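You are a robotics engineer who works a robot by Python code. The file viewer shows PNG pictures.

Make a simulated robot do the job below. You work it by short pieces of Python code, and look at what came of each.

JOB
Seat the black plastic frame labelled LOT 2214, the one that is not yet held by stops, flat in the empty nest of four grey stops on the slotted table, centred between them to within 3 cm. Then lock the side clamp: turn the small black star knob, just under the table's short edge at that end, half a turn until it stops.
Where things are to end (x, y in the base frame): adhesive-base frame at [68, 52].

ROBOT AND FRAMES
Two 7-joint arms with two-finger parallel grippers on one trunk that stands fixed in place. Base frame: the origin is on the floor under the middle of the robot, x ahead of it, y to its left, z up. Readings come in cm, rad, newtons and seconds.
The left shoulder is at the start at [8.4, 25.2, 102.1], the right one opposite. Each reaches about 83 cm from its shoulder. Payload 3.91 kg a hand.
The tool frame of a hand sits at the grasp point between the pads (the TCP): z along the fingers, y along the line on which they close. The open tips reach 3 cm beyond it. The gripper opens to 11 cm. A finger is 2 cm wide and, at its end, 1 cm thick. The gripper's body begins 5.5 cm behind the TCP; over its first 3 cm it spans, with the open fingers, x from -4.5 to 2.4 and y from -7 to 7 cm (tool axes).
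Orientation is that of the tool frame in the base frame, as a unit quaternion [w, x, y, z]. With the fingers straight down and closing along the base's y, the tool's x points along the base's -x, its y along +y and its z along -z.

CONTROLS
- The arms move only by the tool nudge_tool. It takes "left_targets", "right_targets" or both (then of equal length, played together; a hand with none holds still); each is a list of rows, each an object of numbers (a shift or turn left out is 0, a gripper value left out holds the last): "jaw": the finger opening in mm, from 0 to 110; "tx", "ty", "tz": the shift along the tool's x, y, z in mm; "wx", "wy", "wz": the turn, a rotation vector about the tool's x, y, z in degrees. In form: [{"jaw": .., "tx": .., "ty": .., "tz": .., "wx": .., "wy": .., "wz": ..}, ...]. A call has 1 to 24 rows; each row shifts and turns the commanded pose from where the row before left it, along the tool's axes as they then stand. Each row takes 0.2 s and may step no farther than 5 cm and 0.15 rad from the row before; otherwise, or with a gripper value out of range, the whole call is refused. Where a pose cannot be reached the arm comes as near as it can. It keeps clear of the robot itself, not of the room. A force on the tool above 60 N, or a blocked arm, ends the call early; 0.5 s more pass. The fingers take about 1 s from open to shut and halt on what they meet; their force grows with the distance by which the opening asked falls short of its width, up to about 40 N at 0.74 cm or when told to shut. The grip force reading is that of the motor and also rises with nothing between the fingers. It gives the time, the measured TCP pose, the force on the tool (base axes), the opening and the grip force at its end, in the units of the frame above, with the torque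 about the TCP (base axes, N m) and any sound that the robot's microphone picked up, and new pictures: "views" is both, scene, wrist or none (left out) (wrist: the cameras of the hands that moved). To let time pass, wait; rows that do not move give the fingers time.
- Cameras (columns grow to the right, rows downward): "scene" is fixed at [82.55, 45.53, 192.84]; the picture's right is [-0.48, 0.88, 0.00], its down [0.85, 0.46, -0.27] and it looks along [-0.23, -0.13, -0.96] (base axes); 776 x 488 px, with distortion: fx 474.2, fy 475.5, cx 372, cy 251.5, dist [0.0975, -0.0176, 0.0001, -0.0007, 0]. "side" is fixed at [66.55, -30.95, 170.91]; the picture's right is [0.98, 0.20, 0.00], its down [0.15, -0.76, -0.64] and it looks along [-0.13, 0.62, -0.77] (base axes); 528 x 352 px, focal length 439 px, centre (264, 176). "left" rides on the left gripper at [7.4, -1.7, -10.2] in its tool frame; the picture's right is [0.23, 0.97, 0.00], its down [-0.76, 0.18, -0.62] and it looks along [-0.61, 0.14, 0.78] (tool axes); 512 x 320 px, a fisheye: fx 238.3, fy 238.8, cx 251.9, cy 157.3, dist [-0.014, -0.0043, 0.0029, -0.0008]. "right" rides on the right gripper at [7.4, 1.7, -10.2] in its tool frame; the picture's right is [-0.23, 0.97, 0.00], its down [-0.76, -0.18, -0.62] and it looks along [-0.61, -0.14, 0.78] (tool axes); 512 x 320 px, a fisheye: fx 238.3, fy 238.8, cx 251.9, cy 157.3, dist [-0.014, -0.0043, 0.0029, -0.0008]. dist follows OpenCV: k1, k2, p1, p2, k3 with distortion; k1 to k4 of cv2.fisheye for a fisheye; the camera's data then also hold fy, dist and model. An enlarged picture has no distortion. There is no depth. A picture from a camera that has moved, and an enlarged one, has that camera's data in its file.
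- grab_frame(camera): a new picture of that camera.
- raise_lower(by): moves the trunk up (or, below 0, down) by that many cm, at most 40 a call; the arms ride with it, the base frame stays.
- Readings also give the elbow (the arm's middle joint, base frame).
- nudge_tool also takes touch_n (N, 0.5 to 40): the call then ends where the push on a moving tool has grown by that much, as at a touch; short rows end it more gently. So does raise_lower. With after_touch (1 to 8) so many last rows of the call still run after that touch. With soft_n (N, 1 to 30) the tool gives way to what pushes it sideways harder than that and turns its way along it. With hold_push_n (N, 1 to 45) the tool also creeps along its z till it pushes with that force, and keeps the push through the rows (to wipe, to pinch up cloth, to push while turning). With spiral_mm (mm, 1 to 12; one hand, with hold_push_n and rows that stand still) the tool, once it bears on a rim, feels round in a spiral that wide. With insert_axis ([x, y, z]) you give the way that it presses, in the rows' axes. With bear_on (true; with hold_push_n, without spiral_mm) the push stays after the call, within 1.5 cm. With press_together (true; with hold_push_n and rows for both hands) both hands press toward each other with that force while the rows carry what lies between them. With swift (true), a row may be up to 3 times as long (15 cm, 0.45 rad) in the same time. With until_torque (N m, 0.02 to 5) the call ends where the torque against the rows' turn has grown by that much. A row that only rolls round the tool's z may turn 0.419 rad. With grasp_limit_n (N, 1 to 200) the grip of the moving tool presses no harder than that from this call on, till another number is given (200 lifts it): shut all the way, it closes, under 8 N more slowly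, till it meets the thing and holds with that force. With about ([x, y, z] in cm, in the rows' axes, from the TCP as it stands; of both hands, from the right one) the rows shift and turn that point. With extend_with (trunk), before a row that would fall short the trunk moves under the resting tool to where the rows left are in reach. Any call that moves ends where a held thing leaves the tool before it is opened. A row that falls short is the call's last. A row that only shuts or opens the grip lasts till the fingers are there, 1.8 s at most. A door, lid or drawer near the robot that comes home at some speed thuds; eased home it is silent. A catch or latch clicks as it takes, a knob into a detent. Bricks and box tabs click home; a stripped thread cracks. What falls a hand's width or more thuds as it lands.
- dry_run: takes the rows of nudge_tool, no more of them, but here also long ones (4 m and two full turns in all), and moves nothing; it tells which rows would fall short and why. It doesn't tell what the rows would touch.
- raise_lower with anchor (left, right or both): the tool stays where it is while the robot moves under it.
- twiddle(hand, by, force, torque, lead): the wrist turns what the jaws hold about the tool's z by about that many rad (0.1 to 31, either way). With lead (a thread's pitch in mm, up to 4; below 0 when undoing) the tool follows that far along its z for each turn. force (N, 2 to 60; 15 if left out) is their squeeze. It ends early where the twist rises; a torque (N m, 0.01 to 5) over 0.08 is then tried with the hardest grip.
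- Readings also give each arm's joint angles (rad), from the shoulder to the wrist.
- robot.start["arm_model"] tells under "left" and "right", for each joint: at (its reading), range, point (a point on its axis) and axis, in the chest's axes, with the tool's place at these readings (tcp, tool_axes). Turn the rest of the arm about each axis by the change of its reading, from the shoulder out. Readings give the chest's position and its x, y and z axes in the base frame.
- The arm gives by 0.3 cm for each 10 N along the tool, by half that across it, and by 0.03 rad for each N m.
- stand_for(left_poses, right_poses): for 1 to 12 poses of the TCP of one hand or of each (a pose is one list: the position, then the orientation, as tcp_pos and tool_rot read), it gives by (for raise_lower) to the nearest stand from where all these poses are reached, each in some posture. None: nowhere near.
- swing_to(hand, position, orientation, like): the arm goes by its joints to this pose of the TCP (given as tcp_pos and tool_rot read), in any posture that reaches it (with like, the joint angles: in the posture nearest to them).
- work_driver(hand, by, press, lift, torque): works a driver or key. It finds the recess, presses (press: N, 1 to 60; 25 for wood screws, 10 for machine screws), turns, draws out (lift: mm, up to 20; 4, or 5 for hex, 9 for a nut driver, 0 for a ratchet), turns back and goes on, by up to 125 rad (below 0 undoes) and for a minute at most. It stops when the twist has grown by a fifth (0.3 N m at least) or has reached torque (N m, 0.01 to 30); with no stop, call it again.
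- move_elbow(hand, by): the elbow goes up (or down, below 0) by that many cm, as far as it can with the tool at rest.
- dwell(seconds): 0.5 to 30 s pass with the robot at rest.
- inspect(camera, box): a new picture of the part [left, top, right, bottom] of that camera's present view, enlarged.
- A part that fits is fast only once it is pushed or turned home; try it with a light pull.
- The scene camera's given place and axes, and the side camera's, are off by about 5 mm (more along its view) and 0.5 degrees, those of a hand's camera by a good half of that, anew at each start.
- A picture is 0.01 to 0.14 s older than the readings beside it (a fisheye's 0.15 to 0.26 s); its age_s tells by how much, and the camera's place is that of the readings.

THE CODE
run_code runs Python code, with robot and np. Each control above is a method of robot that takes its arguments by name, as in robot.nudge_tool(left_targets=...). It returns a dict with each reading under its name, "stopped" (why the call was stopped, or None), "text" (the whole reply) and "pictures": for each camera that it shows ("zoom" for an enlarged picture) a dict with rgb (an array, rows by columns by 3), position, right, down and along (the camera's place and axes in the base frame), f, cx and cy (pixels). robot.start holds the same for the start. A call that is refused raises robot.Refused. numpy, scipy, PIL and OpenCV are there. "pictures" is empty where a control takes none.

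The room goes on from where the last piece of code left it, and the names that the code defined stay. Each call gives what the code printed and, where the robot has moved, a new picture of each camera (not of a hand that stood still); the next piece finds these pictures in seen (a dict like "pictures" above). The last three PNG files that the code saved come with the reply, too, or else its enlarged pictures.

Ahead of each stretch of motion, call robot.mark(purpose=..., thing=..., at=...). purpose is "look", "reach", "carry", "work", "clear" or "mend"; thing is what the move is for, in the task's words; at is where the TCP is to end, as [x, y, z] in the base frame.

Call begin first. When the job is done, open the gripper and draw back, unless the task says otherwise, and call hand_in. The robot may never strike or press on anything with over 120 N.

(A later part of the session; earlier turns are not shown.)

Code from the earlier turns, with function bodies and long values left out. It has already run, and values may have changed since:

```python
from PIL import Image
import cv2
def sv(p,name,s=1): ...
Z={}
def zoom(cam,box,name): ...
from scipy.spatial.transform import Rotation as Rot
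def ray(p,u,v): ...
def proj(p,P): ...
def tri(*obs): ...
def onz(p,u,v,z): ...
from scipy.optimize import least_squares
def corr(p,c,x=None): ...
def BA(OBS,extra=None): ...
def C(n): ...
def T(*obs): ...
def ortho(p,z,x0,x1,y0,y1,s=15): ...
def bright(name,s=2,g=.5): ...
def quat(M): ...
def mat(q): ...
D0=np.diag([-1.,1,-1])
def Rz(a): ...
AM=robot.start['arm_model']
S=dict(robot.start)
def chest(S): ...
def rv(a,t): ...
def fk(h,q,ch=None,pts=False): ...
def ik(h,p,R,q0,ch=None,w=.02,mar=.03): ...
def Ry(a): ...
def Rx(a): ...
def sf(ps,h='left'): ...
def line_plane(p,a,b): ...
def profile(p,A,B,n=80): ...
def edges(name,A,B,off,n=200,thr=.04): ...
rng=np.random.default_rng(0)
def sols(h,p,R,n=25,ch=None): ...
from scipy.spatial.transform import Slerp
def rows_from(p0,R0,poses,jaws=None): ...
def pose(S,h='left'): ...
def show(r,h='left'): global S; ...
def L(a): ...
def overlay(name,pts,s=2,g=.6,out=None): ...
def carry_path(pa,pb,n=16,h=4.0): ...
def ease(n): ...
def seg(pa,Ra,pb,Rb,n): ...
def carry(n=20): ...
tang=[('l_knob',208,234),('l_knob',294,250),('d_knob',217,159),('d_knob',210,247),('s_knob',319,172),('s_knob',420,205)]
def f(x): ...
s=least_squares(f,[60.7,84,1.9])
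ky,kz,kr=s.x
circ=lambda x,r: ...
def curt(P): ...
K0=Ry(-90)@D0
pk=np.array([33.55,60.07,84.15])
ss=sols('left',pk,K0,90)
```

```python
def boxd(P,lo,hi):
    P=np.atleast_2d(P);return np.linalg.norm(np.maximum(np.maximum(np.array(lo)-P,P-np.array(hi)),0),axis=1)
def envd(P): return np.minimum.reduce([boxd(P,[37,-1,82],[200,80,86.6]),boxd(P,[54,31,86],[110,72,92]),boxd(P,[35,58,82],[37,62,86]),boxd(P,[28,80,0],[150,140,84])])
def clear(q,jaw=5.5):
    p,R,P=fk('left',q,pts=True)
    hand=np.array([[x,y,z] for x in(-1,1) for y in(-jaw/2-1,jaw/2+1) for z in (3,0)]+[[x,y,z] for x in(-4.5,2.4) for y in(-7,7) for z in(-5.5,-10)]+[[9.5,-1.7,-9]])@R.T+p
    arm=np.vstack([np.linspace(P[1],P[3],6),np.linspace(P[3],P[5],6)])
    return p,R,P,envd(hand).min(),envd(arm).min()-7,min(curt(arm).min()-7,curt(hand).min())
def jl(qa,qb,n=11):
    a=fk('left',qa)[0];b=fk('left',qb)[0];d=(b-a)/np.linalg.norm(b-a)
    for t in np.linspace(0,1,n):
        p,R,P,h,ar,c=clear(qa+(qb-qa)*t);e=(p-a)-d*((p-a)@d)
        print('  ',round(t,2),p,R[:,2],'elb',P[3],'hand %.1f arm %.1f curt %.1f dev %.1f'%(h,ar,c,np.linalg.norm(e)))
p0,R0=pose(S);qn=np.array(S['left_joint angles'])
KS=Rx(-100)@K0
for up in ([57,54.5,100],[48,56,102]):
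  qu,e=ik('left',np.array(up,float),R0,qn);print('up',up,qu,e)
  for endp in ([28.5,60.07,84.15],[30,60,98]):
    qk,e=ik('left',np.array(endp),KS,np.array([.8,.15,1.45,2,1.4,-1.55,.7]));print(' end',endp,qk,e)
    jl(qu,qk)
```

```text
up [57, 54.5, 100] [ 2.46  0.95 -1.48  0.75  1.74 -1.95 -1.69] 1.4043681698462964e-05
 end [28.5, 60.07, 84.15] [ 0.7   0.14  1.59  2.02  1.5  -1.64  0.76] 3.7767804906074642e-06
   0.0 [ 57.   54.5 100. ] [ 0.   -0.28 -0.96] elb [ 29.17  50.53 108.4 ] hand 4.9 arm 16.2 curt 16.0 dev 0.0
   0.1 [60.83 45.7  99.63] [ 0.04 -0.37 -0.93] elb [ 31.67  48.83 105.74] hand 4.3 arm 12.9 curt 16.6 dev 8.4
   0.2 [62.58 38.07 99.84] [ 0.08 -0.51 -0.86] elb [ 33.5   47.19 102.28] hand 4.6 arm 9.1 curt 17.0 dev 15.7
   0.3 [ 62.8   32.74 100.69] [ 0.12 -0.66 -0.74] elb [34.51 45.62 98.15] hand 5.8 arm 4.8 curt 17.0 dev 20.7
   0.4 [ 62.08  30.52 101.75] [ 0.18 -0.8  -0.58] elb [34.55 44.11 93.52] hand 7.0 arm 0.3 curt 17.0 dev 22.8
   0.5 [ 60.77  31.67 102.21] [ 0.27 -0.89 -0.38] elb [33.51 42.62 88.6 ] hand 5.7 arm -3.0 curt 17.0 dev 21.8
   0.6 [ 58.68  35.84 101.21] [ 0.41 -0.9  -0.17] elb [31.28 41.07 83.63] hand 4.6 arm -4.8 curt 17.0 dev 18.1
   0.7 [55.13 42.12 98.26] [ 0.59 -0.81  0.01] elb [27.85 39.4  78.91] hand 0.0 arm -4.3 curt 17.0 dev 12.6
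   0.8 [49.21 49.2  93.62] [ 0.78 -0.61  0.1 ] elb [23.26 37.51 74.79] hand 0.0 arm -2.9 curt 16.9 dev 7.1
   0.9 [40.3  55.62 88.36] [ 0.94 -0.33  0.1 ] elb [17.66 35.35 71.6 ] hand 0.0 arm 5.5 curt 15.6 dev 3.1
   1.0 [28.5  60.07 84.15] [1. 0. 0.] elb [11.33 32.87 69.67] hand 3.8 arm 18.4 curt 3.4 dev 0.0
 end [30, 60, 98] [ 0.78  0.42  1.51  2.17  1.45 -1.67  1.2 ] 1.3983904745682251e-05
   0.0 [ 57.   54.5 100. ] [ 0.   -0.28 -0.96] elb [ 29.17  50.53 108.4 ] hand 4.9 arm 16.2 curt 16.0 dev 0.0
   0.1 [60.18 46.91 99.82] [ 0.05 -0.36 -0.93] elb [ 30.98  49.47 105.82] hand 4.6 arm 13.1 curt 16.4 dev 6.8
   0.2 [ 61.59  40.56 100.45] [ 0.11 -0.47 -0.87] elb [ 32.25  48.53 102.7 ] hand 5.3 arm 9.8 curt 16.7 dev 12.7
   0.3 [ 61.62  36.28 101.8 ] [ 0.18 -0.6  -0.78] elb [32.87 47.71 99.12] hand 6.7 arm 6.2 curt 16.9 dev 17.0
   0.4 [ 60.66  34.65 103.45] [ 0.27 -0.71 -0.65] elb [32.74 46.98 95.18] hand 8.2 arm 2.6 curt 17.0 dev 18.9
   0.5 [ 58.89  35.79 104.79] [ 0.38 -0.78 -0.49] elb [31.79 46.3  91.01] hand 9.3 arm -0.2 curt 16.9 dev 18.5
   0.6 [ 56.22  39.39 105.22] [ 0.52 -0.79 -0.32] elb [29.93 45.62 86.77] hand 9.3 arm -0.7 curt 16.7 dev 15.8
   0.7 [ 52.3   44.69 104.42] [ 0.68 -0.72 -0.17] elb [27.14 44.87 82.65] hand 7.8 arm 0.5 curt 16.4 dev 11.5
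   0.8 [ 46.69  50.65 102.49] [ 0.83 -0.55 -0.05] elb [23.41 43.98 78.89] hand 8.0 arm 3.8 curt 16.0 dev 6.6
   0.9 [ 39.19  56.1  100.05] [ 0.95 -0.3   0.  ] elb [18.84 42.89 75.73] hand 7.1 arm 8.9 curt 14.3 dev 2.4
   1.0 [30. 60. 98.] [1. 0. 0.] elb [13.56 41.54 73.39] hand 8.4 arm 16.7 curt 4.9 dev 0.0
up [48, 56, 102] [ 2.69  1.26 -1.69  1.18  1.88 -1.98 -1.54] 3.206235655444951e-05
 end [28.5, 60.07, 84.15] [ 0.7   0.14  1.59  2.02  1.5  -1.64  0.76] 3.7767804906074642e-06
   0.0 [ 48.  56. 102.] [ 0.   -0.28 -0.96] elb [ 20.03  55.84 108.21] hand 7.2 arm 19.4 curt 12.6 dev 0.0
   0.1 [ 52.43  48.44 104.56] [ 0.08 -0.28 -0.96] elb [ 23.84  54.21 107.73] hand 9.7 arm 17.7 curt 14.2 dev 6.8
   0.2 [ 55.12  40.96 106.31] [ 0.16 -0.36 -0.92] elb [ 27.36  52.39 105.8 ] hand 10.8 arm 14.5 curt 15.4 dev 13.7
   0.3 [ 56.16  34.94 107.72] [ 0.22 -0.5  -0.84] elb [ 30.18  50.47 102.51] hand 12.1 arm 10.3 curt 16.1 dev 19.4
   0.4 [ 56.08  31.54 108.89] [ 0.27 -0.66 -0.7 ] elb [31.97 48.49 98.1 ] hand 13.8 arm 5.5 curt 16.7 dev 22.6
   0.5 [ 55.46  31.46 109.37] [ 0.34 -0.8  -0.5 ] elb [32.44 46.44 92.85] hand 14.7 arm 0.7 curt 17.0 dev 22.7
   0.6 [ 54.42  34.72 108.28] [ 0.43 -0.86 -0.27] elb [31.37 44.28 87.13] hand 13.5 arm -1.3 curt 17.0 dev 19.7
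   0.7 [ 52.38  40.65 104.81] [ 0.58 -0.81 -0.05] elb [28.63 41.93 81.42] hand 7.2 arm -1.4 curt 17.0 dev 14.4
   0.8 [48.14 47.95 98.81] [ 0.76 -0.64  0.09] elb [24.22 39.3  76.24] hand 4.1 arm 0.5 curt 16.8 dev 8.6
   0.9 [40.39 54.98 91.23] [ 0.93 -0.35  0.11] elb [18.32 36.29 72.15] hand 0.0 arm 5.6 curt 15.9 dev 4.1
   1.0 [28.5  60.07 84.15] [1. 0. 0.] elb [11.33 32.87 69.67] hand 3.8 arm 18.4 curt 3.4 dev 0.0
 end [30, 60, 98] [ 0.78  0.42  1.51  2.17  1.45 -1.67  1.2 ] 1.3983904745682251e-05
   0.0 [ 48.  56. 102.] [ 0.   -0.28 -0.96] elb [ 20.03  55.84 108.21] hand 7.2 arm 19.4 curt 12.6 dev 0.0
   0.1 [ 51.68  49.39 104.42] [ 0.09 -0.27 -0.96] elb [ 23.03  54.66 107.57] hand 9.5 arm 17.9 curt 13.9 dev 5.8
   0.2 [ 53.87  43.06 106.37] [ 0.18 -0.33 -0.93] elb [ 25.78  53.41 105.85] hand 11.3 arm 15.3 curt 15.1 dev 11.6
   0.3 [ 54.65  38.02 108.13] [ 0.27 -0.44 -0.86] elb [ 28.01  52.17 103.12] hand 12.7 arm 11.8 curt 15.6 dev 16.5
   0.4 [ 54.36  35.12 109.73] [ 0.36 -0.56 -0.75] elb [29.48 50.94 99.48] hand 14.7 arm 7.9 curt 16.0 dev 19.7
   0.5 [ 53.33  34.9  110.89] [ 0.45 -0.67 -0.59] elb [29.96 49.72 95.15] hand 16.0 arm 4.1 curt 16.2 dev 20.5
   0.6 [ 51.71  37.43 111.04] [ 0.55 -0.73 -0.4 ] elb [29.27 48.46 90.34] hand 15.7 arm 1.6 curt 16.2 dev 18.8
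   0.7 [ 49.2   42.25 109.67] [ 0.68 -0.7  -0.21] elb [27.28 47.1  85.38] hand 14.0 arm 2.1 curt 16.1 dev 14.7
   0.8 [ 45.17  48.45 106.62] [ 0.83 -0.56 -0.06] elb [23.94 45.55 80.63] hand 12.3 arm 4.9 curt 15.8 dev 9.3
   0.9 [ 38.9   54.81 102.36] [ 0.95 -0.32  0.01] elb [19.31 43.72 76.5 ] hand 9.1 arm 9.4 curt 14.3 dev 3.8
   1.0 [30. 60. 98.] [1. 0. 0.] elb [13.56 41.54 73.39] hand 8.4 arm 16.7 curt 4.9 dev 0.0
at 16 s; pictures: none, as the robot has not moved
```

```python
def fkJ(q):
    m=AM['left'];cp,cR=chest(S);R=cR.copy();t=cp.copy();P=[];A=[]
    for i in range(7):
        a=np.array(m['axis'][i]);a=a/np.linalg.norm(a);p=np.array(m['point'][i])
        P.append(R@p+t);A.append(R@a)
        r=rv(a,q[i]-m['at'][i]);t=t+R@(p-r@p);R=R@r
    p=R@np.array(m['tcp'])+t;P=np.array(P);A=np.array(A)
    return p,R@np.array(m['tool_axes']).T,P,A,np.vstack([np.cross(A,p-P).T,30*A.T])
def step(q,p,R):
    for _ in range(4):
        a,b,P,A,J=fkJ(q);e=np.r_[p-a,30*Rot.from_matrix(R@b.T).as_rotvec()]
        q=q+J.T@np.linalg.solve(J@J.T+.01*np.eye(6),e)
    return q
def follow(q,path):
    Q=[]
    for p,R in path: q=step(q,p,R);Q.append(q)
    return Q
def elbow_sim(q,by):
    p,R,P,A,J=fkJ(q);z0=P[3][2];Q=[]
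    for _ in range(120):
        _,_,P,A,J=fkJ(q);n=np.linalg.svd(J)[2][-1]
        g=np.cross(A[:3],P[3]-P[:3])[:,2]@n[:3]
        if (P[3][2]-z0)/by>=1 or (abs(g)<.15 and len(Q)>30): break
        q=step(q+.06*n*np.sign(g*by),p,R);Q.append(q)
    return Q
from scipy.interpolate import CubicSpline
pre_k=np.array([29.0,60.07,84.15])
def bez(ctrl,u):
    c=np.array(ctrl,float)
    while len(c)>1: c=c[:-1]*(1-u)+c[1:]*u
    return c[0]
def plan(mid,fr,KS,p0,R0):
    sl=Slerp([0,1],Rot.from_matrix([R0,KS]));mid=np.array(mid,float)
    A=[(bez([p0,p0+[0,1,6],p0+[0,2,8.5],mid],u),sl(fr*max(0,(u-.2)/.8)**1.3).as_matrix()) for u in ease(14)]
    B=[(bez([mid,[30,60,mid[2]],[27,60,92],pre_k],u),sl(fr+(1-fr)*u).as_matrix()) for u in ease(18)]
    return A,B
RG=np.array(AM['left']['range'])
def score(Q):
    c=np.array([clear(q)[3:] for q in Q[::2]+[Q[-1]]]);Q=np.array(Q)
    return c[:,1].min(),c[:,2].min(),np.minimum(Q-RG[:,0],RG[:,1]-Q).min()
print(np.degrees(Rot.from_matrix(KS@R0.T).as_rotvec()))
A,B=plan([48,56,99],.4,KS,p0,R0);Q=follow(qn,A+B);print('no elbow move',np.array(score(Q)),Q[-1],fkJ(Q[-1])[2][3])
for mid,fr in [([54,55,98],.3),([50,55,98],.3),([46,55,98],.3),([50,55,98],.45),([46,55,98],.45),([50,55,98],.6),([50,50,98],.6)]:
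    A,B=plan(mid,fr,KS,p0,R0);QA=follow(qn,A)
    for by in (-15,-20,-25):
        QE=elbow_sim(QA[-1],by);QB=follow(QE[-1],B)
        print(mid,fr,by,np.array(score(QA+QE+QB)),'e0',fkJ(QA[-1])[2][3],'e1',fkJ(QE[-1])[2][3],'e2',fkJ(QB[-1])[2][3],QB[-1])
```

```text
[-124.55   28.25  121.01]
no elbow move [ 10.22 -17.75  -0.8 ] [ 2.3   2.45 -2.17  2.02  3.66 -0.53 -0.75] [-15.28  48.23  97.34]
[54, 55, 98] 0.3 -15 [ 2.3   2.94 -0.52] e0 [ 23.02  55.16 103.14] e1 [30.87 49.09 95.9 ] e2 [26.77 35.44 76.1 ] [ 1.25  0.23  1.87  2.02  1.1  -2.19  0.59]
[54, 55, 98] 0.3 -20 [ 2.3   2.94 -0.52] e0 [ 23.02  55.16 103.14] e1 [30.87 49.09 95.9 ] e2 [26.77 35.44 76.1 ] [ 1.25  0.23  1.87  2.02  1.1  -2.19  0.59]
[54, 55, 98] 0.3 -25 [ 2.3   2.94 -0.52] e0 [ 23.02  55.16 103.14] e1 [30.87 49.09 95.9 ] e2 [26.77 35.44 76.1 ] [ 1.25  0.23  1.87  2.02  1.1  -2.19  0.59]
[50, 55, 98] 0.3 -15 [ 2.55  2.94 -0.52] e0 [ 18.16  57.08 102.86] e1 [29.12 49.62 92.66] e2 [26.12 35.19 75.55] [ 1.22  0.22  1.86  2.02  1.12 -2.16  0.61]
[50, 55, 98] 0.3 -20 [ 2.55  2.94 -0.52] e0 [ 18.16  57.08 102.86] e1 [29.12 49.62 92.66] e2 [26.12 35.19 75.55] [ 1.22  0.22  1.86  2.02  1.12 -2.16  0.61]
[50, 55, 98] 0.3 -25 [ 2.55  2.94 -0.52] e0 [ 18.16  57.08 102.86] e1 [29.12 49.62 92.66] e2 [26.12 35.19 75.55] [ 1.22  0.22  1.86  2.02  1.12 -2.16  0.61]
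[46, 55, 98] 0.3 -15 [ 2.99  2.88 -0.51] e0 [ 13.74  58.11 102.8 ] e1 [27.23 50.13 90.33] e2 [24.71 34.72 74.49] [ 1.16  0.2   1.83  2.02  1.18 -2.11  0.64]
[46, 55, 98] 0.3 -20 [ 2.99  2.88 -0.51] e0 [ 13.74  58.11 102.8 ] e1 [27.23 50.13 90.33] e2 [24.71 34.72 74.49] [ 1.16  0.2   1.83  2.02  1.18 -2.11  0.64]
[46, 55, 98] 0.3 -25 [ 2.99  2.88 -0.51] e0 [ 13.74  58.11 102.8 ] e1 [27.23 50.13 90.33] e2 [24.71 34.72 74.49] [ 1.16  0.2   1.83  2.02  1.18 -2.11  0.64]
[50, 55, 98] 0.45 -15 [ 1.94  2.9  -0.2 ] e0 [ 13.44  58.16 102.02] e1 [26.59 49.53 88.23] e2 [19.46 33.49 71.64] [ 0.97  0.16  1.72  2.02  1.32 -1.91  0.71]
[50, 55, 98] 0.45 -20 [ 1.94  2.9  -0.2 ] e0 [ 13.44  58.16 102.02] e1 [26.59 49.53 88.23] e2 [19.46 33.49 71.64] [ 0.97  0.16  1.72  2.02  1.32 -1.91  0.71]
[50, 55, 98] 0.45 -25 [ 1.94  2.9  -0.2 ] e0 [ 13.44  58.16 102.02] e1 [26.59 49.53 88.23] e2 [19.46 33.49 71.64] [ 0.97  0.16  1.72  2.02  1.32 -1.91  0.71]
[46, 55, 98] 0.45 -15 [ 4.96  2.98 -1.28] e0 [  9.22  58.53 102.67] e1 [19.36 53.1  87.4 ] e2 [ 8.84 32.9  69.55] [ 3.75  3.   -1.62  2.02  1.54 -1.54  0.77]
[46, 55, 98] 0.45 -20 [ 2.42  2.87 -1.49] e0 [  9.22  58.53 102.67] e1 [24.15 50.08 86.36] e2 [18.06 33.28 71.11] [ 4.06  2.98 -1.45  2.02  1.36 -1.86  0.73]
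[46, 55, 98] 0.45 -25 [ 2.42  2.87 -1.49] e0 [  9.22  58.53 102.67] e1 [24.15 50.08 86.36] e2 [18.06 33.28 71.11] [ 4.06  2.98 -1.45  2.02  1.36 -1.86  0.73]
[50, 55, 98] 0.6 -15 [ 5.48 -4.01 -0.92] e0 [  8.21  58.53 103.01] e1 [13.01 55.09 87.97] e2 [-4.92 35.38 73.17] [ 3.29  2.92 -1.87  2.02  1.85 -1.04  0.7 ]
[50, 55, 98] 0.6 -20 [ 0.64  2.52 -1.35] e0 [  8.21  58.53 103.01] e1 [23.29 48.2  82.99] e2 [13.88 32.91 70.01] [ 3.92  3.   -1.52  2.02  1.45 -1.71  0.75]
[50, 55, 98] 0.6 -25 [ 0.59  2.52 -1.38] e0 [  8.21  58.53 103.01] e1 [24.   47.72 82.99] e2 [15.15 32.99 70.27] [ 3.96  2.99 -1.5   2.02  1.42 -1.75  0.75]
[50, 50, 98] 0.6 -15 [ 6.04 -5.56 -0.75] e0 [  6.94  58.49 103.32] e1 [10.6  55.45 88.17] e2 [-7.68 36.46 75.03] [ 3.18  2.88 -1.92  2.02  1.94 -0.92  0.65]
[50, 50, 98] 0.6 -20 [ 3.24  0.61 -1.01] e0 [  6.94  58.49 103.32] e1 [15.52 51.67 83.02] e2 [ 0.7  33.88 70.73] [ 3.49  2.96 -1.76  2.02  1.71 -1.25  0.75]
[50, 50, 98] 0.6 -25 [ 0.86  1.28 -1.31] e0 [  6.94  58.49 103.32] e1 [23.62 45.56 80.41] e2 [13.8  32.91 69.99] [ 3.92  3.   -1.52  2.02  1.45 -1.71  0.75]
at 16 s; pictures: none, as the robot has not moved
```

```python
zoom('scene',[410,110,540,240],'s_pole');bright('s_pole',1,.4)
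zoom('side',[20,0,290,180],'d_curt');zoom('scene',[460,0,776,330],'s_curt')
def enh(n):
    a=cv2.GaussianBlur(np.asarray(Z[n]['rgb']).astype('float32').mean(2),(0,0),1.0)
    m=np.median(a[a<25]);return np.clip(128+(a-m)*25,0,255).astype('uint8')
a,b=enh('d_curt'),enh('s_curt')
im=np.zeros((487,528+776),'uint8');im[:352,:528]=a;im[:,528:]=b
Image.fromarray(im).save('curt.png')
a=np.asarray(Z['r_nest']['rgb']).astype(float)/255
Image.fromarray((255*a[:130,270:]**.45).astype('uint8')).resize((242*5,130*5),Image.BICUBIC).save('rp.png')
bright('s_pole',1,.4)
```

```text
s_pole {'position': array([ 82.55,  45.53, 192.84]), 'right': array([-0.48,  0.88,  0.  ]), 'down': array([ 0.85,  0.46, -0.27]), 'along': array([-0.23, -0.13, -0.96]), 'f': 1798.3, 'cx': 1.3, 'cy': 530.4, 'age_s': 0.076} (487, 776, 3)
d_curt {'position': array([ 66.55, -30.95, 170.91]), 'right': array([0.98, 0.2 , 0.  ]), 'down': array([ 0.15, -0.76, -0.64]), 'along': array([-0.13,  0.62, -0.77]), 'f': 858.9, 'cx': 477.2, 'cy': 344.2, 'age_s': 0.09} (352, 528, 3)
s_curt {'position': array([ 82.55,  45.53, 192.84]), 'right': array([-0.48,  0.88,  0.  ]), 'down': array([ 0.85,  0.46, -0.27]), 'along': array([-0.23, -0.13, -0.96]), 'f': 717.6, 'cx': 182.0, 'cy': 369.5, 'age_s': 0.076} (487, 776, 3)
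at 16 s; pictures: curt.png, rp.png, s_pole_b.png
```

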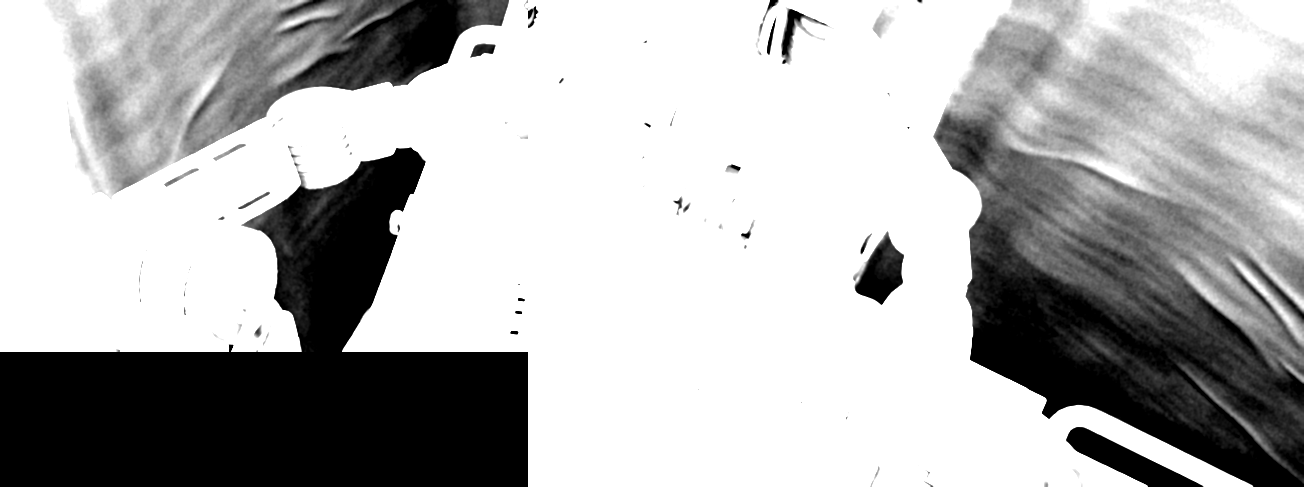

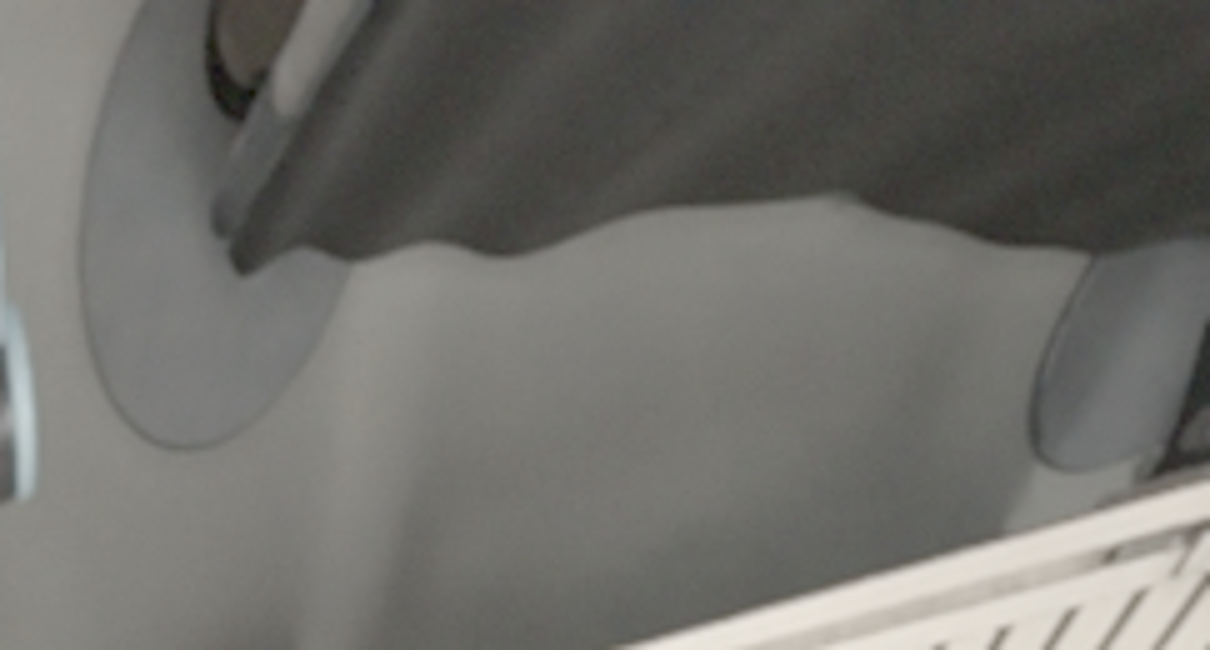

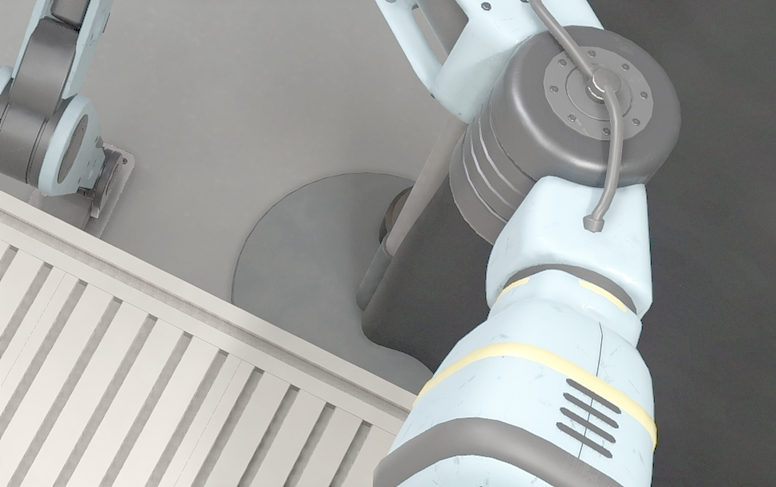

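```python
for a,b in [((277,30),(1232-528,257)),((279,12),(1256-528,262)),((277,82),(1180-528,265)),((205,96),(1110-528,170)),((345,38),(1178-528,362))]:
    print(T(('d_curt',*a),('s_curt',*b)))
print('pole',T(('s_pole',392,245),('r_nest',270+288/5,105/5)),T(('s_pole',366,300),('r_nest',270+230/5,222/5)))
# elbow-up swings
for up,Ru in (([56,54.5,99],Ry(-10)@R0),([50,56,100],Ry(-30)@R0)):
  qu=follow(qn,seg(p0,R0,np.array(up,float),Ru,10))[-1];print('up',up,qu)
  for endp,Re,q0 in (([30,60,98],KS,[.7,2.3,0,2,1.6,1.6,-2]),([33,60,98],Ry(45)@KS,[.7,2.3,0,2,1.6,-.8,0])):
    qk,e=ik('left',np.array(endp),Re,np.array(q0,float));print(' end',endp,qk,e)
    jl(qu,qk,7)
```

```text
(array([ 5.69, 94.79, 91.89]), array([0., 0.]))
(array([ 5.63, 97.49, 93.49]), array([0.29, 0.29]))
(array([ 5.13, 91.6 , 83.8 ]), array([0.18, 0.18]))
(array([ 1.8 , 73.02, 92.97]), array([0.31, 0.31]))
(array([21.02, 94.12, 90.73]), array([3.3, 3.3]))
pole (array([-5.12, 45.52, 18.15]), array([0.19, 0.19])) (array([-4.93, 45.79,  4.17]), array([0.01, 0.01]))
up [56, 54.5, 99] [ 2.41  1.14 -1.42  1.06  1.78 -1.77 -1.6 ]
 end [30, 60, 98] [ 2.3   2.53 -1.72  2.17 -0.12  0.35 -2.97] 0.00010366693292704186
   0.0 [56.  54.5 99. ] [ 0.17 -0.28 -0.95] elb [ 24.34  54.19 106.27] hand 3.4 arm 15.9 curt 14.4 dev 0.0
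   0.17 [54.44 66.09 96.58] [ 0.43  0.11 -0.89] elb [ 17.54  57.19 104.34] hand 1.6 arm 15.8 curt 11.5 dev 11.3
   0.33 [50.38 75.09 97.26] [ 0.6   0.44 -0.67] elb [ 10.18  58.49 102.56] hand 4.5 arm 15.2 curt 4.5 dev 19.0
   0.5 [45.2  78.93 99.62] [ 0.72  0.6  -0.36] elb [  2.66  58.03 101.01] hand 9.3 arm 13.5 curt -2.7 dev 21.7
   0.67 [ 40.06  76.9  101.49] [ 0.84  0.54 -0.08] elb [-4.61 55.82 99.79] hand 8.6 arm 13.8 curt -9.2 dev 18.9
   0.83 [ 35.17  69.96 101.12] [0.95 0.31 0.05] elb [-11.24  51.98  98.92] hand 8.8 arm 15.9 curt -14.7 dev 11.2
   1.0 [30. 60. 98.] [1. 0. 0.] elb [-16.85  46.7   98.41] hand 8.4 arm 19.8 curt -14.1 dev 0.0
 end [33, 60, 98] [ 1.74  2.33 -1.14  2.07  2.09 -0.76  1.46] 0.0004198756806824462
   0.0 [56.  54.5 99. ] [ 0.17 -0.28 -0.95] elb [ 24.34  54.19 106.27] hand 3.4 arm 15.9 curt 14.4 dev 0.0
   0.17 [53.02 57.62 95.72] [ 0.29 -0.3  -0.91] elb [ 18.69  56.87 103.88] hand 1.0 arm 15.0 curt 11.9 dev 3.9
   0.33 [49.18 60.09 93.9 ] [ 0.41 -0.29 -0.87] elb [ 12.37  58.3  102.81] hand 1.1 arm 15.0 curt 6.7 dev 6.1
   0.5 [44.86 61.72 93.48] [ 0.51 -0.24 -0.82] elb [  5.85  58.43 103.18] hand 2.8 arm 15.6 curt 0.3 dev 6.7
   0.67 [40.48 62.32 94.27] [ 0.6  -0.17 -0.78] elb [ -0.36  57.24 104.97] hand 3.1 arm 16.9 curt -5.4 dev 5.7
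   0.83 [36.42 61.76 95.93] [ 0.66 -0.09 -0.74] elb [ -5.78  54.79 108.03] hand 4.7 arm 19.6 curt -10.1 dev 3.3
   1.0 [33. 60. 98.] [ 0.71  0.   -0.71] elb [-10.01  51.16 112.04] hand 7.6 arm 22.8 curt -13.3 dev 0.0
up [50, 56, 100] [ 2.35  1.53 -1.34  1.53  1.84 -1.46 -1.61]
 end [30, 60, 98] [ 2.3   2.53 -1.72  2.17 -0.12  0.35 -2.97] 0.00010366693292704186
   0.0 [ 50.  56. 100.] [ 0.48 -0.28 -0.83] elb [ 12.64  58.24 103.51] hand 6.6 arm 18.0 curt 6.9 dev 0.0
   0.17 [48.86 65.02 98.74] [ 0.68  0.09 -0.73] elb [  7.23  58.52 102.35] hand 6.2 arm 17.8 curt 1.6 dev 8.7
   0.33 [45.64 71.61 99.77] [ 0.78  0.38 -0.5 ] elb [  1.82  57.88 101.29] hand 8.4 arm 16.6 curt -3.5 dev 14.5
   0.5 [ 41.58  74.12 101.73] [ 0.84  0.5  -0.24] elb [ -3.44  56.33 100.35] hand 11.8 arm 15.4 curt -8.2 dev 16.4
   0.67 [ 37.63  72.32 102.84] [ 0.9   0.44 -0.02] elb [-8.4  53.9  99.55] hand 9.9 arm 15.5 curt -12.4 dev 14.2
   0.83 [ 33.94  67.13 101.74] [0.97 0.25 0.07] elb [-12.92  50.66  98.91] hand 9.5 arm 17.2 curt -16.0 dev 8.5
   1.0 [30. 60. 98.] [1. 0. 0.] elb [-16.85  46.7   98.41] hand 8.4 arm 19.8 curt -14.1 dev 0.0
 end [33, 60, 98] [ 1.74  2.33 -1.14  2.07  2.09 -0.76  1.46] 0.0004198756806824462
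   0.0 [ 50.  56. 100.] [ 0.48 -0.28 -0.83] elb [ 12.64  58.24 103.51] hand 6.6 arm 18.0 curt 6.9 dev 0.0
   0.17 [47.27 57.62 97.98] [ 0.54 -0.27 -0.8 ] elb [  8.29  58.53 102.82] hand 5.1 arm 17.9 curt 2.6 dev 1.9
   0.33 [44.28 58.93 96.72] [ 0.59 -0.24 -0.77] elb [  3.88  58.22 103.04] hand 6.5 arm 18.0 curt -1.6 dev 3.0
   0.5 [41.19 59.87 96.18] [ 0.63 -0.2  -0.75] elb [ -0.35  57.3  104.17] hand 5.8 arm 18.1 curt -5.4 dev 3.2
   0.67 [38.18 60.39 96.3 ] [ 0.67 -0.14 -0.73] elb [ -4.2   55.8  106.12] hand 5.1 arm 19.0 curt -8.8 dev 2.7
   0.83 [35.41 60.44 96.95] [ 0.69 -0.07 -0.72] elb [ -7.47  53.74 108.8 ] hand 6.0 arm 20.7 curt -11.5 dev 1.6
   1.0 [33. 60. 98.] [ 0.71  0.   -0.71] elb [-10.01  51.16 112.04] hand 7.6 arm 22.8 curt -13.3 dev 0.0
at 16 s; pictures: none, as the robot has not moved
```

```python
import time
def rot_to(R,z):
    a=np.cross(R[:,2],z);s=np.linalg.norm(a)
    return Rot.from_rotvec(a/s*np.arctan2(s,R[:,2]@z)).as_matrix()@R
def plan2(mid,pitch,yaw,KS,p0,R0,roll=0,nA=10,nB=12):
    mid=np.array(mid,float);a,b=np.radians([pitch,yaw])
    Rm=rot_to(R0,np.array([np.cos(a)*np.cos(b),np.cos(a)*np.sin(b),-np.sin(a)]))@Rz(roll)
    s1=Slerp([0,1],Rot.from_matrix([R0,Rm]));s2=Slerp([0,1],Rot.from_matrix([Rm,KS]))
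    A=[(bez([p0,p0+[0,1,6],p0+[0,1.5,8],mid],u),s1(max(0,(u-.25)/.75)**1.2).as_matrix()) for u in ease(nA)]
    B=[(bez([mid,[30,(mid[1]+60)/2,mid[2]],[27,60,91],pre_k],u),s2(u).as_matrix()) for u in ease(nB)]
    return A,B
res=[];t0=time.time()
while time.time()-t0<40:
    mid=[rng.uniform(36,58),rng.uniform(44,64),97.5];pitch=rng.uniform(15,65);yaw=rng.uniform(-20,50)
    if mid[0]<46: mid[2]=94
    A,B=plan2(mid,pitch,yaw,KS,p0,R0,-45);QA=follow(qn,A)
    if max(q[1] for q in QA)>1.42: continue
    QE=elbow_sim(QA[-1],-30)
    z0=fkJ(QA[-1])[2][3][2];zs=np.array([fkJ(q)[2][3][2] for q in QE]);k=int(zs.argmin())
    for j in (k,int(k*.85),int(k*.7)):
        QB=follow(QE[j],B);sc=score(QA+QE[:j+1:3]+QB)
        res.append((min(sc[0]/4,sc[1]/2.8,sc[2]/.15),np.array(sc),np.array(mid),round(pitch),round(yaw),round(zs[j]-z0,1),round(zs[k]-z0,1),round(QA[-1][1],2),fkJ(QE[j])[2][3],fkJ(QB[-1])[2][3]))
res.sort(key=lambda r:-r[0]);print(len(res))
for r_ in res[:20]: print(*r_[1:])
```

```text
435
[ 4.29  3.09 -0.03] [56.95 46.57 97.5 ] 54 -18 -13.9 -17.5 1.37 [25.65 51.07 89.95] [15.98 33.05 70.48]
[ 3.95  3.15 -0.05] [57.56 46.79 97.5 ] 49 -4 -15.3 -19.1 1.4 [25.07 50.67 88.37] [18.23 33.31 71.17]
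[ 3.74  3.38 -0.09] [56.99 47.93 97.5 ] 44 12 -15.9 -20.8 1.42 [23.92 50.96 87.6 ] [20.79 33.73 72.22]
[ 0.68  3.57 -0.11] [56.73 44.69 97.5 ] 19 33 -20.9 -26.6 1.32 [23.53 46.85 81.64] [24.38 34.61 74.26]
[ 7.96  2.95 -0.13] [55.9  62.77 97.5 ] 63 -19 -8.3 -10.1 1.3 [25.7  53.19 96.57] [18.21 33.3  71.16]
[ 5.98  3.25 -0.14] [57.66 57.95 97.5 ] 60 -20 -10.1 -12.2 1.31 [26.58 52.09 94.34] [18.93 33.41 71.43]
[ 6.02  3.06 -0.15] [57.06 57.49 97.5 ] 56 1 -11.9 -15.1 1.4 [24.19 52.84 92.07] [20.76 33.72 72.21]
[ 2.98  3.15 -0.16] [56.96 45.08 97.5 ] 54 -4 -15.3 -18.9 1.35 [26.85 49.68 88.87] [20.54 33.68 72.11]
[ 6.34  3.04 -0.16] [56.  57.1 97.5] 58 -2 -11.6 -14.9 1.41 [23.95 53.08 92.35] [20.62 33.7  72.14]
[ 7.55  3.28 -0.17] [55.73 59.37 97.5 ] 59 1 -10.9 -14.2 1.4 [23.71 53.51 93.28] [20.85 33.74 72.25]
[ 2.56  3.13 -0.18] [57.64 44.95 97.5 ] 57 -9 -14.9 -18.1 1.31 [27.98 49.16 89.56] [20.65 33.7  72.16]
[ 7.6   3.27 -0.19] [55.87 61.89 97.5 ] 59 0 -10.4 -13.0 1.39 [23.98 53.52 93.79] [21.7  33.92 72.67]
[ 7.57  3.26 -0.23] [55.19 60.43 97.5 ] 62 -4 -10.5 -13.1 1.39 [24.37 53.31 93.81] [22.21 34.03 72.94]
[ 3.11  3.1  -0.23] [56.26 45.95 97.5 ] 61 -15 -14.3 -17.2 1.32 [27.96 49.56 90.33] [21.21 33.81 72.42]
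[ 7.04  3.25 -0.27] [55.93 60.63 97.5 ] 64 -3 -10.2 -12.6 1.34 [25.64 52.73 94.42] [23.22 34.29 73.53]
[-0.21  3.54 -0.28] [57.77 45.83 97.5 ] 23 36 -20.2 -25.6 1.28 [25.23 46.8  82.96] [28.35 36.14 77.6 ]
[ 5.31  3.27 -0.28] [56.38 51.12 97.5 ] 64 -5 -12.9 -15.9 1.32 [27.21 50.83 91.94] [22.77 34.17 73.26]
[ 6.09  3.11 -0.3 ] [56.47 61.91 97.5 ] 56 23 -11.6 -15.1 1.39 [24.04 53.13 92.64] [25.77 35.07 75.28]
[ 1.19  3.44 -0.31] [57.34 46.29 97.5 ] 37 28 -18.4 -23.2 1.33 [26.   48.15 85.39] [27.98 35.96 77.22]
[ 3.31  3.15 -0.31] [56.32 49.05 97.5 ] 57 8 -15.0 -18.3 1.36 [26.69 50.06 89.36] [25.27 34.9  74.9 ]
at 16 s; pictures: none, as the robot has not moved
```

```python
def planB(mid,Rm,KS,ex,yb,nB=12,zb=0):
    s2=Slerp([0,1],Rot.from_matrix([Rm,KS]))
    return [(bez([mid,[31,(mid[1]+60)/2,mid[2]+zb],[27,60,92],pre_k],u),Rz(yb*np.sin(np.pi*u))@s2(1-(1-u)**ex).as_matrix()) for u in ease(nB)]
res=[];t0=time.time()
while time.time()-t0<45:
    mid=np.array([rng.uniform(54,59),rng.uniform(51,58),98.5]);pitch=rng.uniform(48,70);yaw=rng.uniform(-45,10)
    A,_=plan2(mid,pitch,yaw,KS,p0,R0,-25);QA=follow(qn,A)
    if max(q[1] for q in QA)>1.38: continue
    QE=elbow_sim(QA[-1],-30)
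    z0=fkJ(QA[-1])[2][3][2];zs=np.array([fkJ(q)[2][3][2] for q in QE]);k=int(zs.argmin())
    for _ in range(4):
        j=int(k*rng.uniform(.45,.85));ex=rng.uniform(1.3,3);yb=rng.uniform(-10,15)
        B=planB(mid,A[-1][1],KS,ex,yb)
        QB=follow(QE[j],B);sc=score(QA+QE[:j+1:3]+QB)
        res.append((min(sc[0]/4,sc[1]/2.5,sc[2]/.12),np.array(sc),mid,round(pitch),round(yaw),round(ex,1),round(yb),round(zs[j]-z0,1),round(zs[k]-z0,1),round(QA[-1][1],2),fkJ(QE[j])[2][3],fkJ(QB[-1])[2][3]))
res.sort(key=lambda r:-r[0]);print(len(res))
for r_ in res[:20]: print(*r_[1:])
```

```text
1112
[9.94 3.64 0.16] [55.36 51.14 98.5 ] 60 2 2.7 3 -7.7 -16.6 1.37 [21.31 55.5  96.8 ] [10.49 32.85 69.6 ]
[9.02 3.48 0.16] [55.71 51.17 98.5 ] 62 -8 2.1 -7 -9.7 -15.5 1.35 [23.82 53.94 95.03] [ 6.83 33.03 69.61]
[7.97 3.65 0.16] [56.09 51.33 98.5 ] 58 -19 2.5 3 -9.8 -15.0 1.37 [23.45 53.98 94.42] [ 6.2  33.08 69.66]
[7.55 3.43 0.16] [57.63 51.03 98.5 ] 57 1 2.7 -4 -10.6 -16.5 1.34 [24.12 53.49 93.97] [ 8.69 32.91 69.55]
[6.68 3.59 0.16] [57.3 51.5 98.5] 49 -36 1.7 7 -10.2 -13.9 1.37 [23.88 53.45 93.39] [ 5.2  33.18 69.77]
[5.88 3.7  0.16] [58.57 51.14 98.5 ] 51 -5 2.0 6 -12.4 -16.7 1.38 [24.53 52.46 91.58] [14.93 32.97 70.22]
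[7.85 3.75 0.16] [58.73 51.22 98.5 ] 57 -2 1.7 11 -9.8 -15.8 1.31 [24.66 53.43 94.85] [ 9.16 32.89 69.55]
[6.3  3.69 0.16] [58.97 51.16 98.5 ] 54 6 2.6 4 -11.5 -16.8 1.32 [25.16 52.61 93.07] [13.   32.88 69.86]
[7.78 3.67 0.16] [58.39 51.61 98.5 ] 59 -12 1.8 6 -9.6 -14.8 1.31 [24.97 53.29 95.05] [ 7.42 32.98 69.58]
[9.44 3.76 0.16] [55.24 52.6  98.5 ] 61 -21 1.9 10 -9.0 -14.4 1.37 [22.85 54.5  95.32] [ 5.94 33.11 69.69]
[7.44 3.64 0.16] [56.5  52.25 98.5 ] 59 -25 2.1 5 -9.8 -14.0 1.34 [24.47 53.44 94.5 ] [ 7.87 32.95 69.56]
[6.21 3.55 0.16] [57.57 52.22 98.5 ] 52 -37 1.3 13 -10.1 -13.0 1.33 [25.38 52.68 93.69] [ 9.11 32.89 69.55]
[6.11 3.76 0.16] [57.4 52.4 98.5] 52 -26 2.7 8 -11.0 -14.4 1.38 [24.4  52.96 92.75] [ 9.47 32.88 69.55]
[7.82 3.54 0.16] [57.4 52.4 98.5] 52 -26 1.8 5 -9.6 -14.4 1.38 [22.98 54.15 94.16] [ 4.59 33.25 69.85]
[7.34 3.59 0.16] [56.38 52.84 98.5 ] 55 -33 2.8 1 -9.5 -13.5 1.36 [23.97 53.72 94.5 ] [ 4.03 33.33 69.94]
[8.25 3.89 0.16] [55.62 53.22 98.5 ] 57 -28 2.1 12 -9.3 -13.9 1.38 [23.04 54.28 94.77] [ 6.07 33.09 69.67]
[7.71 3.72 0.16] [55.62 53.22 98.5 ] 57 -28 1.8 10 -9.8 -13.9 1.38 [23.5  53.92 94.3 ] [ 9.06 32.89 69.55]
[9.21 3.43 0.16] [57.06 53.11 98.5 ] 66 -16 1.9 1 -8.1 -13.6 1.27 [24.99 53.72 97.16] [ 7.46 32.98 69.58]
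[7.66 3.86 0.16] [58.98 52.64 98.5 ] 59 -3 2.5 13 -10.2 -14.9 1.29 [25.68 52.77 94.66] [ 9.68 32.87 69.56]
[7.66 3.63 0.16] [58.98 52.64 98.5 ] 59 -3 2.7 1 -10.2 -14.9 1.29 [25.68 52.77 94.66] [ 8.89 32.9  69.55]
at 16 s; pictures: none, as the robot has not moved
```

```python
p0,R0=pose(S)
mid=np.array([56.5,52.2,98.7])
A,_=plan2(mid,60,-10,KS,p0,R0,-25,nA=12)
rows=[{'jaw':52}]+rows_from(p0,R0,A)
print(max(np.linalg.norm([r_.get(k,0) for k in('wx','wy','wz')]) for r_ in rows))
QA=follow(qn,A);print(QA[-1])
t=robot.dry_run(left_targets=rows)['text'];print(t)
if 'every row' in t:
    robot.mark(purpose='clear',thing='black plastic frame labelled LOT 2214',at=L(mid))
    r=robot.nudge_tool(left_targets=rows,views='wrist');show(r)
    zoom('scene',[315,230,545,420],'s_rel');zoom('side',[265,130,405,230],'d_rel');zoom('side',[280,70,400,150],'d_rel2')
```

```text
6.621625379490113
[ 2.38  1.35 -1.43  1.55  1.59 -1.4  -0.86]
every row is in reach
stopped: None
clock: 19.5
left_tcp_pos: [56.39, 52.34, 98.54]
left_tool_rot: [0.246, 0.49, 0.831, 0.09]
left_contact_force: [-0.6, 0.5, -0.5]
left_torque: [0.0, 0.0, 0.02]
left_finger_gap: 5.15
left_grasp_force: 0.0
left_joint angles: [2.325, 1.353, -1.363, 1.553, 1.585, -1.395, -0.859]
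left_elbow: [18.04, 57.11, 104.02]
right_tcp_pos: [43.17, 0.6, 115.24]
right_tool_rot: [0.0, 0.0, 1.0, 0.0]
right_contact_force: [0.5, -0.1, -0.2]
right_torque: [0.02, 0.02, -0.03]
right_finger_gap: 11.02
right_grasp_force: 0.1
right_joint angles: [2.71, 0.106, -1.257, 1.335, 2.053, -2.011, 1.424]
right_elbow: [36.53, -25.84, 120.17]
left joints allow a turn about the tool's z of: [2.094, -3.84]
trunk travel left (down, up): [-28.1, 23.3]
chest position: [6.75, -0.06, 103.18]
chest axes: [[0.8233, -0.0001, -0.5677], [0.0, 1.0, -0.0001], [0.5677, 0.0, 0.8233]]
s_rel {'position': array([ 82.55,  45.53, 192.84]), 'right': array([-0.48,  0.88,  0.  ]), 'down': array([ 0.85,  0.46, -0.27]), 'along': array([-0.23, -0.13, -0.96]), 'f': 1233.9, 'cx': 239.4, 'cy': 55.6, 'age_s': 0.066} (487, 776, 3)
d_rel {'position': array([ 66.55, -30.95, 170.91]), 'right': array([0.98, 0.2 , 0.  ]), 'down': array([ 0.15, -0.76, -0.64]), 'along': array([-0.13,  0.62, -0.77]), 'f': 1546.1, 'cx': 14.1, 'cy': 161.9, 'age_s': 0.081} (352, 528, 3)
d_rel2 {'position': array([ 66.55, -30.95, 170.91]), 'right': array([0.98, 0.2 , 0.  ]), 'down': array([ 0.15, -0.76, -0.64]), 'along': array([-0.13,  0.62, -0.77]), 'f': 1932.6, 'cx': -70.4, 'cy': 466.4, 'age_s': 0.081} (352, 528, 3)
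at 20 s; pictures: scene, left, side, s_rel.png, d_rel.png, d_rel2.png
```

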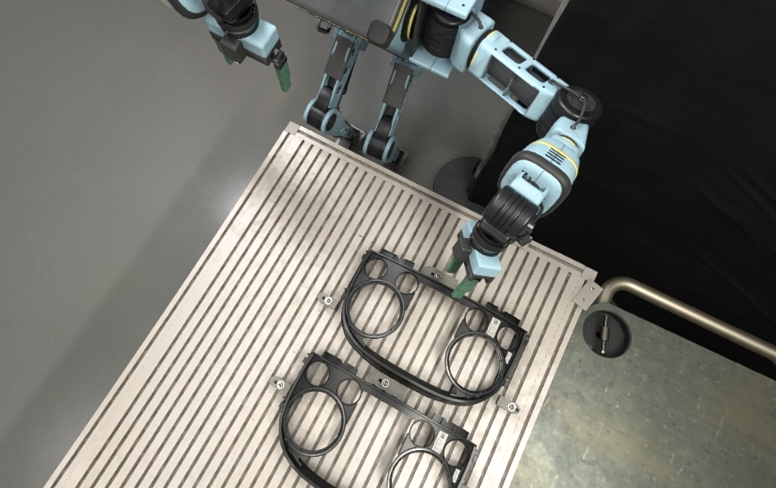

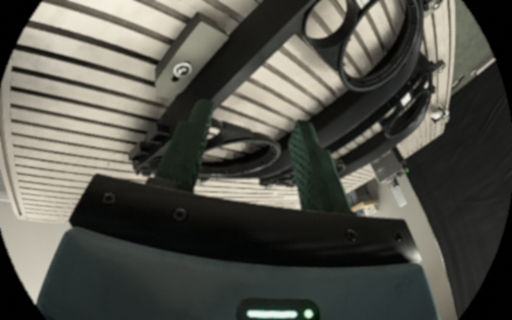

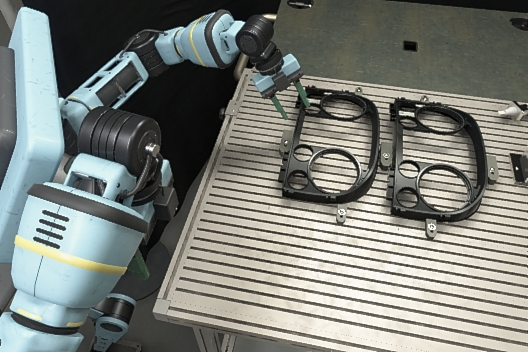

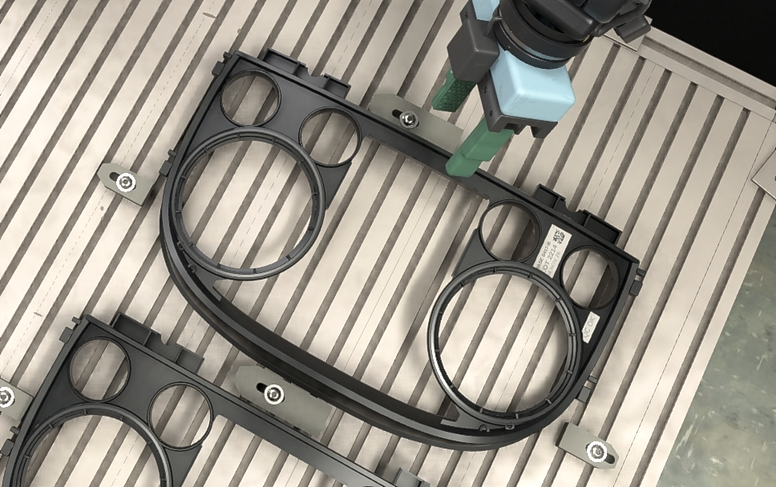

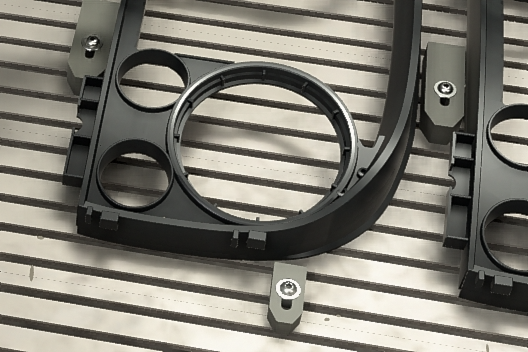

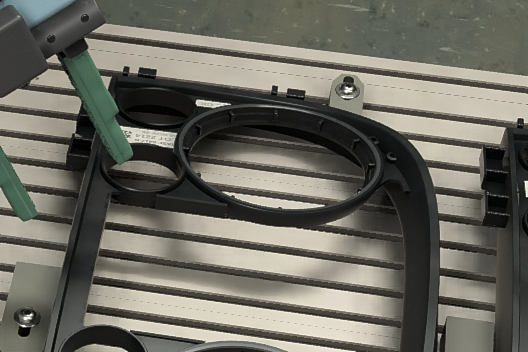

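```python
print('small4 (was z 89.23)',T(('s_rel',250,98),('d_rel',135,173)))
print('small3 (90.63)',T(('s_rel',330,137),('d_rel',153,79)))
print('big2 (89.76)',T(('s_rel',248,202),('d_rel',263,147)))
print('big1 (90.01)',T(('s_rel',505,343),('d_rel2',280,157)))
robot.mark(purpose='reach',thing='small black star knob',at=L(pk))
r=robot.move_elbow(hand='left',by=-9.5);show(r)
qn=np.array(S['left_joint angles']);p0,R0=pose(S)
for ex in (1.6,2.2,2.8):
  for yb in (-8,0,8):
    B=planB(p0,R0,KS,ex,yb,24);QB=follow(qn,B);print(ex,yb,np.array(score(QB)),fkJ(QB[-1])[2][3],QB[-1],round(min(clear(q)[3] for q in QB),1))
```

```text
small4 (was z 89.23) (array([61.2 , 35.83, 89.47]), array([0., 0.]))
small3 (90.63) (array([61.23, 43.45, 90.78]), array([0., 0.]))
big2 (89.76) (array([69.31, 39.88, 89.51]), array([0.17, 0.17]))
big1 (90.01) (array([69.44, 63.65, 90.07]), array([0.02, 0.02]))
stopped: None
clock: 21.8
left_tcp_pos: [56.52, 52.31, 98.58]
left_tool_rot: [0.244, 0.488, 0.833, 0.089]
left_contact_force: [0.1, -0.2, -0.1]
left_torque: [0.01, 0.0, 0.01]
left_finger_gap: 5.15
left_grasp_force: 0.0
left_joint angles: [1.56, 1.073, -0.23, 1.55, 1.197, -1.785, -0.925]
left_elbow: [23.28, 54.12, 95.22]
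right_tcp_pos: [43.17, 0.6, 115.23]
right_tool_rot: [0.0, 0.0, 1.0, 0.0]
right_contact_force: [-0.8, 0.1, -0.5]
right_torque: [0.0, 0.02, -0.02]
right_finger_gap: 11.02
right_grasp_force: 0.0
right_joint angles: [2.707, 0.106, -1.257, 1.337, 2.051, -2.011, 1.426]
right_elbow: [36.69, -25.9, 120.0]
trunk travel left (down, up): [-28.1, 23.3]
chest position: [6.72, -0.07, 103.43]
chest axes: [[0.8236, 0.0, -0.5671], [0.0, 1.0, 0.0], [0.5671, 0.0, 0.8236]]
1.6 -8 [8.38 3.19 0.11] [ 9.18 32.77 69.78] [ 0.62  0.14  1.53  2.01  1.54 -1.55  0.76] 2.2
1.6 0 [8.38 3.33 0.16] [10.54 32.73 69.83] [ 0.67  0.14  1.56  2.01  1.51 -1.59  0.75] 2.2
1.6 8 [8.38 3.59 0.19] [11.68 32.73 69.93] [ 0.71  0.14  1.58  2.01  1.49 -1.63  0.75] 2.2
2.2 -8 [8.36 3.29 0.21] [ 8.2  32.81 69.78] [ 0.59  0.14  1.51  2.01  1.56 -1.51  0.76] 2.2
2.2 0 [8.36 3.51 0.23] [ 9.3  32.76 69.78] [ 0.63  0.14  1.53  2.01  1.53 -1.55  0.76] 2.2
2.2 8 [8.36 3.74 0.23] [10.21 32.74 69.81] [ 0.66  0.14  1.55  2.01  1.52 -1.58  0.75] 2.2
2.8 -8 [8.33 3.35 0.23] [ 7.52 32.85 69.8 ] [ 0.57  0.14  1.5   2.01  1.57 -1.49  0.76] 2.3
2.8 0 [8.33 3.55 0.23] [ 8.4  32.8  69.78] [ 0.6   0.14  1.52  2.01  1.55 -1.52  0.76] 2.3
2.8 8 [8.34 3.78 0.23] [ 9.08 32.77 69.78] [ 0.62  0.14  1.53  2.01  1.54 -1.54  0.76] 2.3
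at 22 s; pictures: scene, side
```

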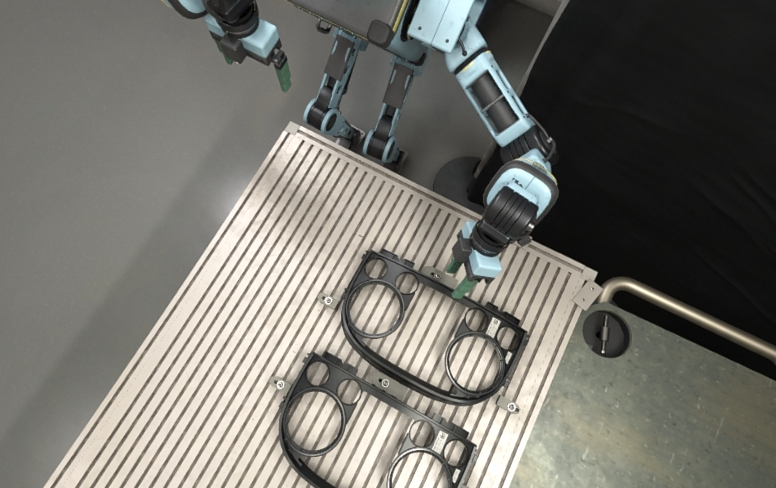

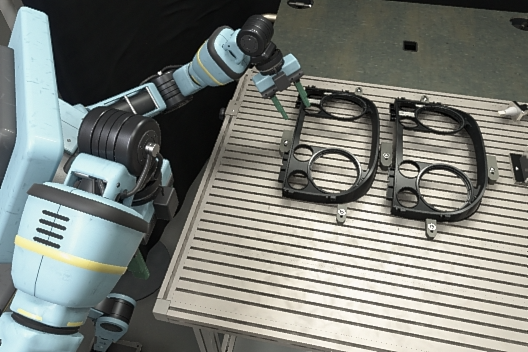

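```python
B=planB(p0,R0,KS,2.0,5,24,zb=3);QB=follow(qn,B)
print(np.array([clear(q)[3] for q in QB]),np.array(score(QB)))
print(np.array([fkJ(q)[2][3] for q in QB[::3]]))
rows=rows_from(p0,R0,B,[55]*24)
wm=max(np.linalg.norm([r_[k] for k in('wx','wy','wz')]) for r_ in rows);print(wm)
t=robot.dry_run(left_targets=rows)['text'];print(t)
if 'every row' in t and wm<8.55 and min(clear(q)[3] for q in QB)>2.3:
    robot.mark(purpose='reach',thing='small black star knob',at=L(pk))
    r=robot.nudge_tool(left_targets=rows,views='wrist');show(r)
    zoom('left',[190,60,310,180],'l_k2');bright('l_k2',2,.5)
```

```text
[2.29 2.6  3.61 4.78 4.94 6.44 8.37 8.23 7.46 6.6  5.67 5.06 4.32 3.67 3.26 3.16 3.37 3.45 3.41 3.32 3.23 3.23 3.28 3.3 ] [8.38 3.62 0.22]
[[23.11 54.24 95.1 ]
 [17.62 56.06 93.68]
 [13.39 53.44 85.27]
 [11.63 47.16 77.39]
 [10.89 40.82 72.91]
 [10.93 36.24 70.89]
 [11.11 33.78 70.14]
 [11.18 32.86 69.91]]
13.481430759014755
every row is in reach
at 22 s; pictures: scene, side
```

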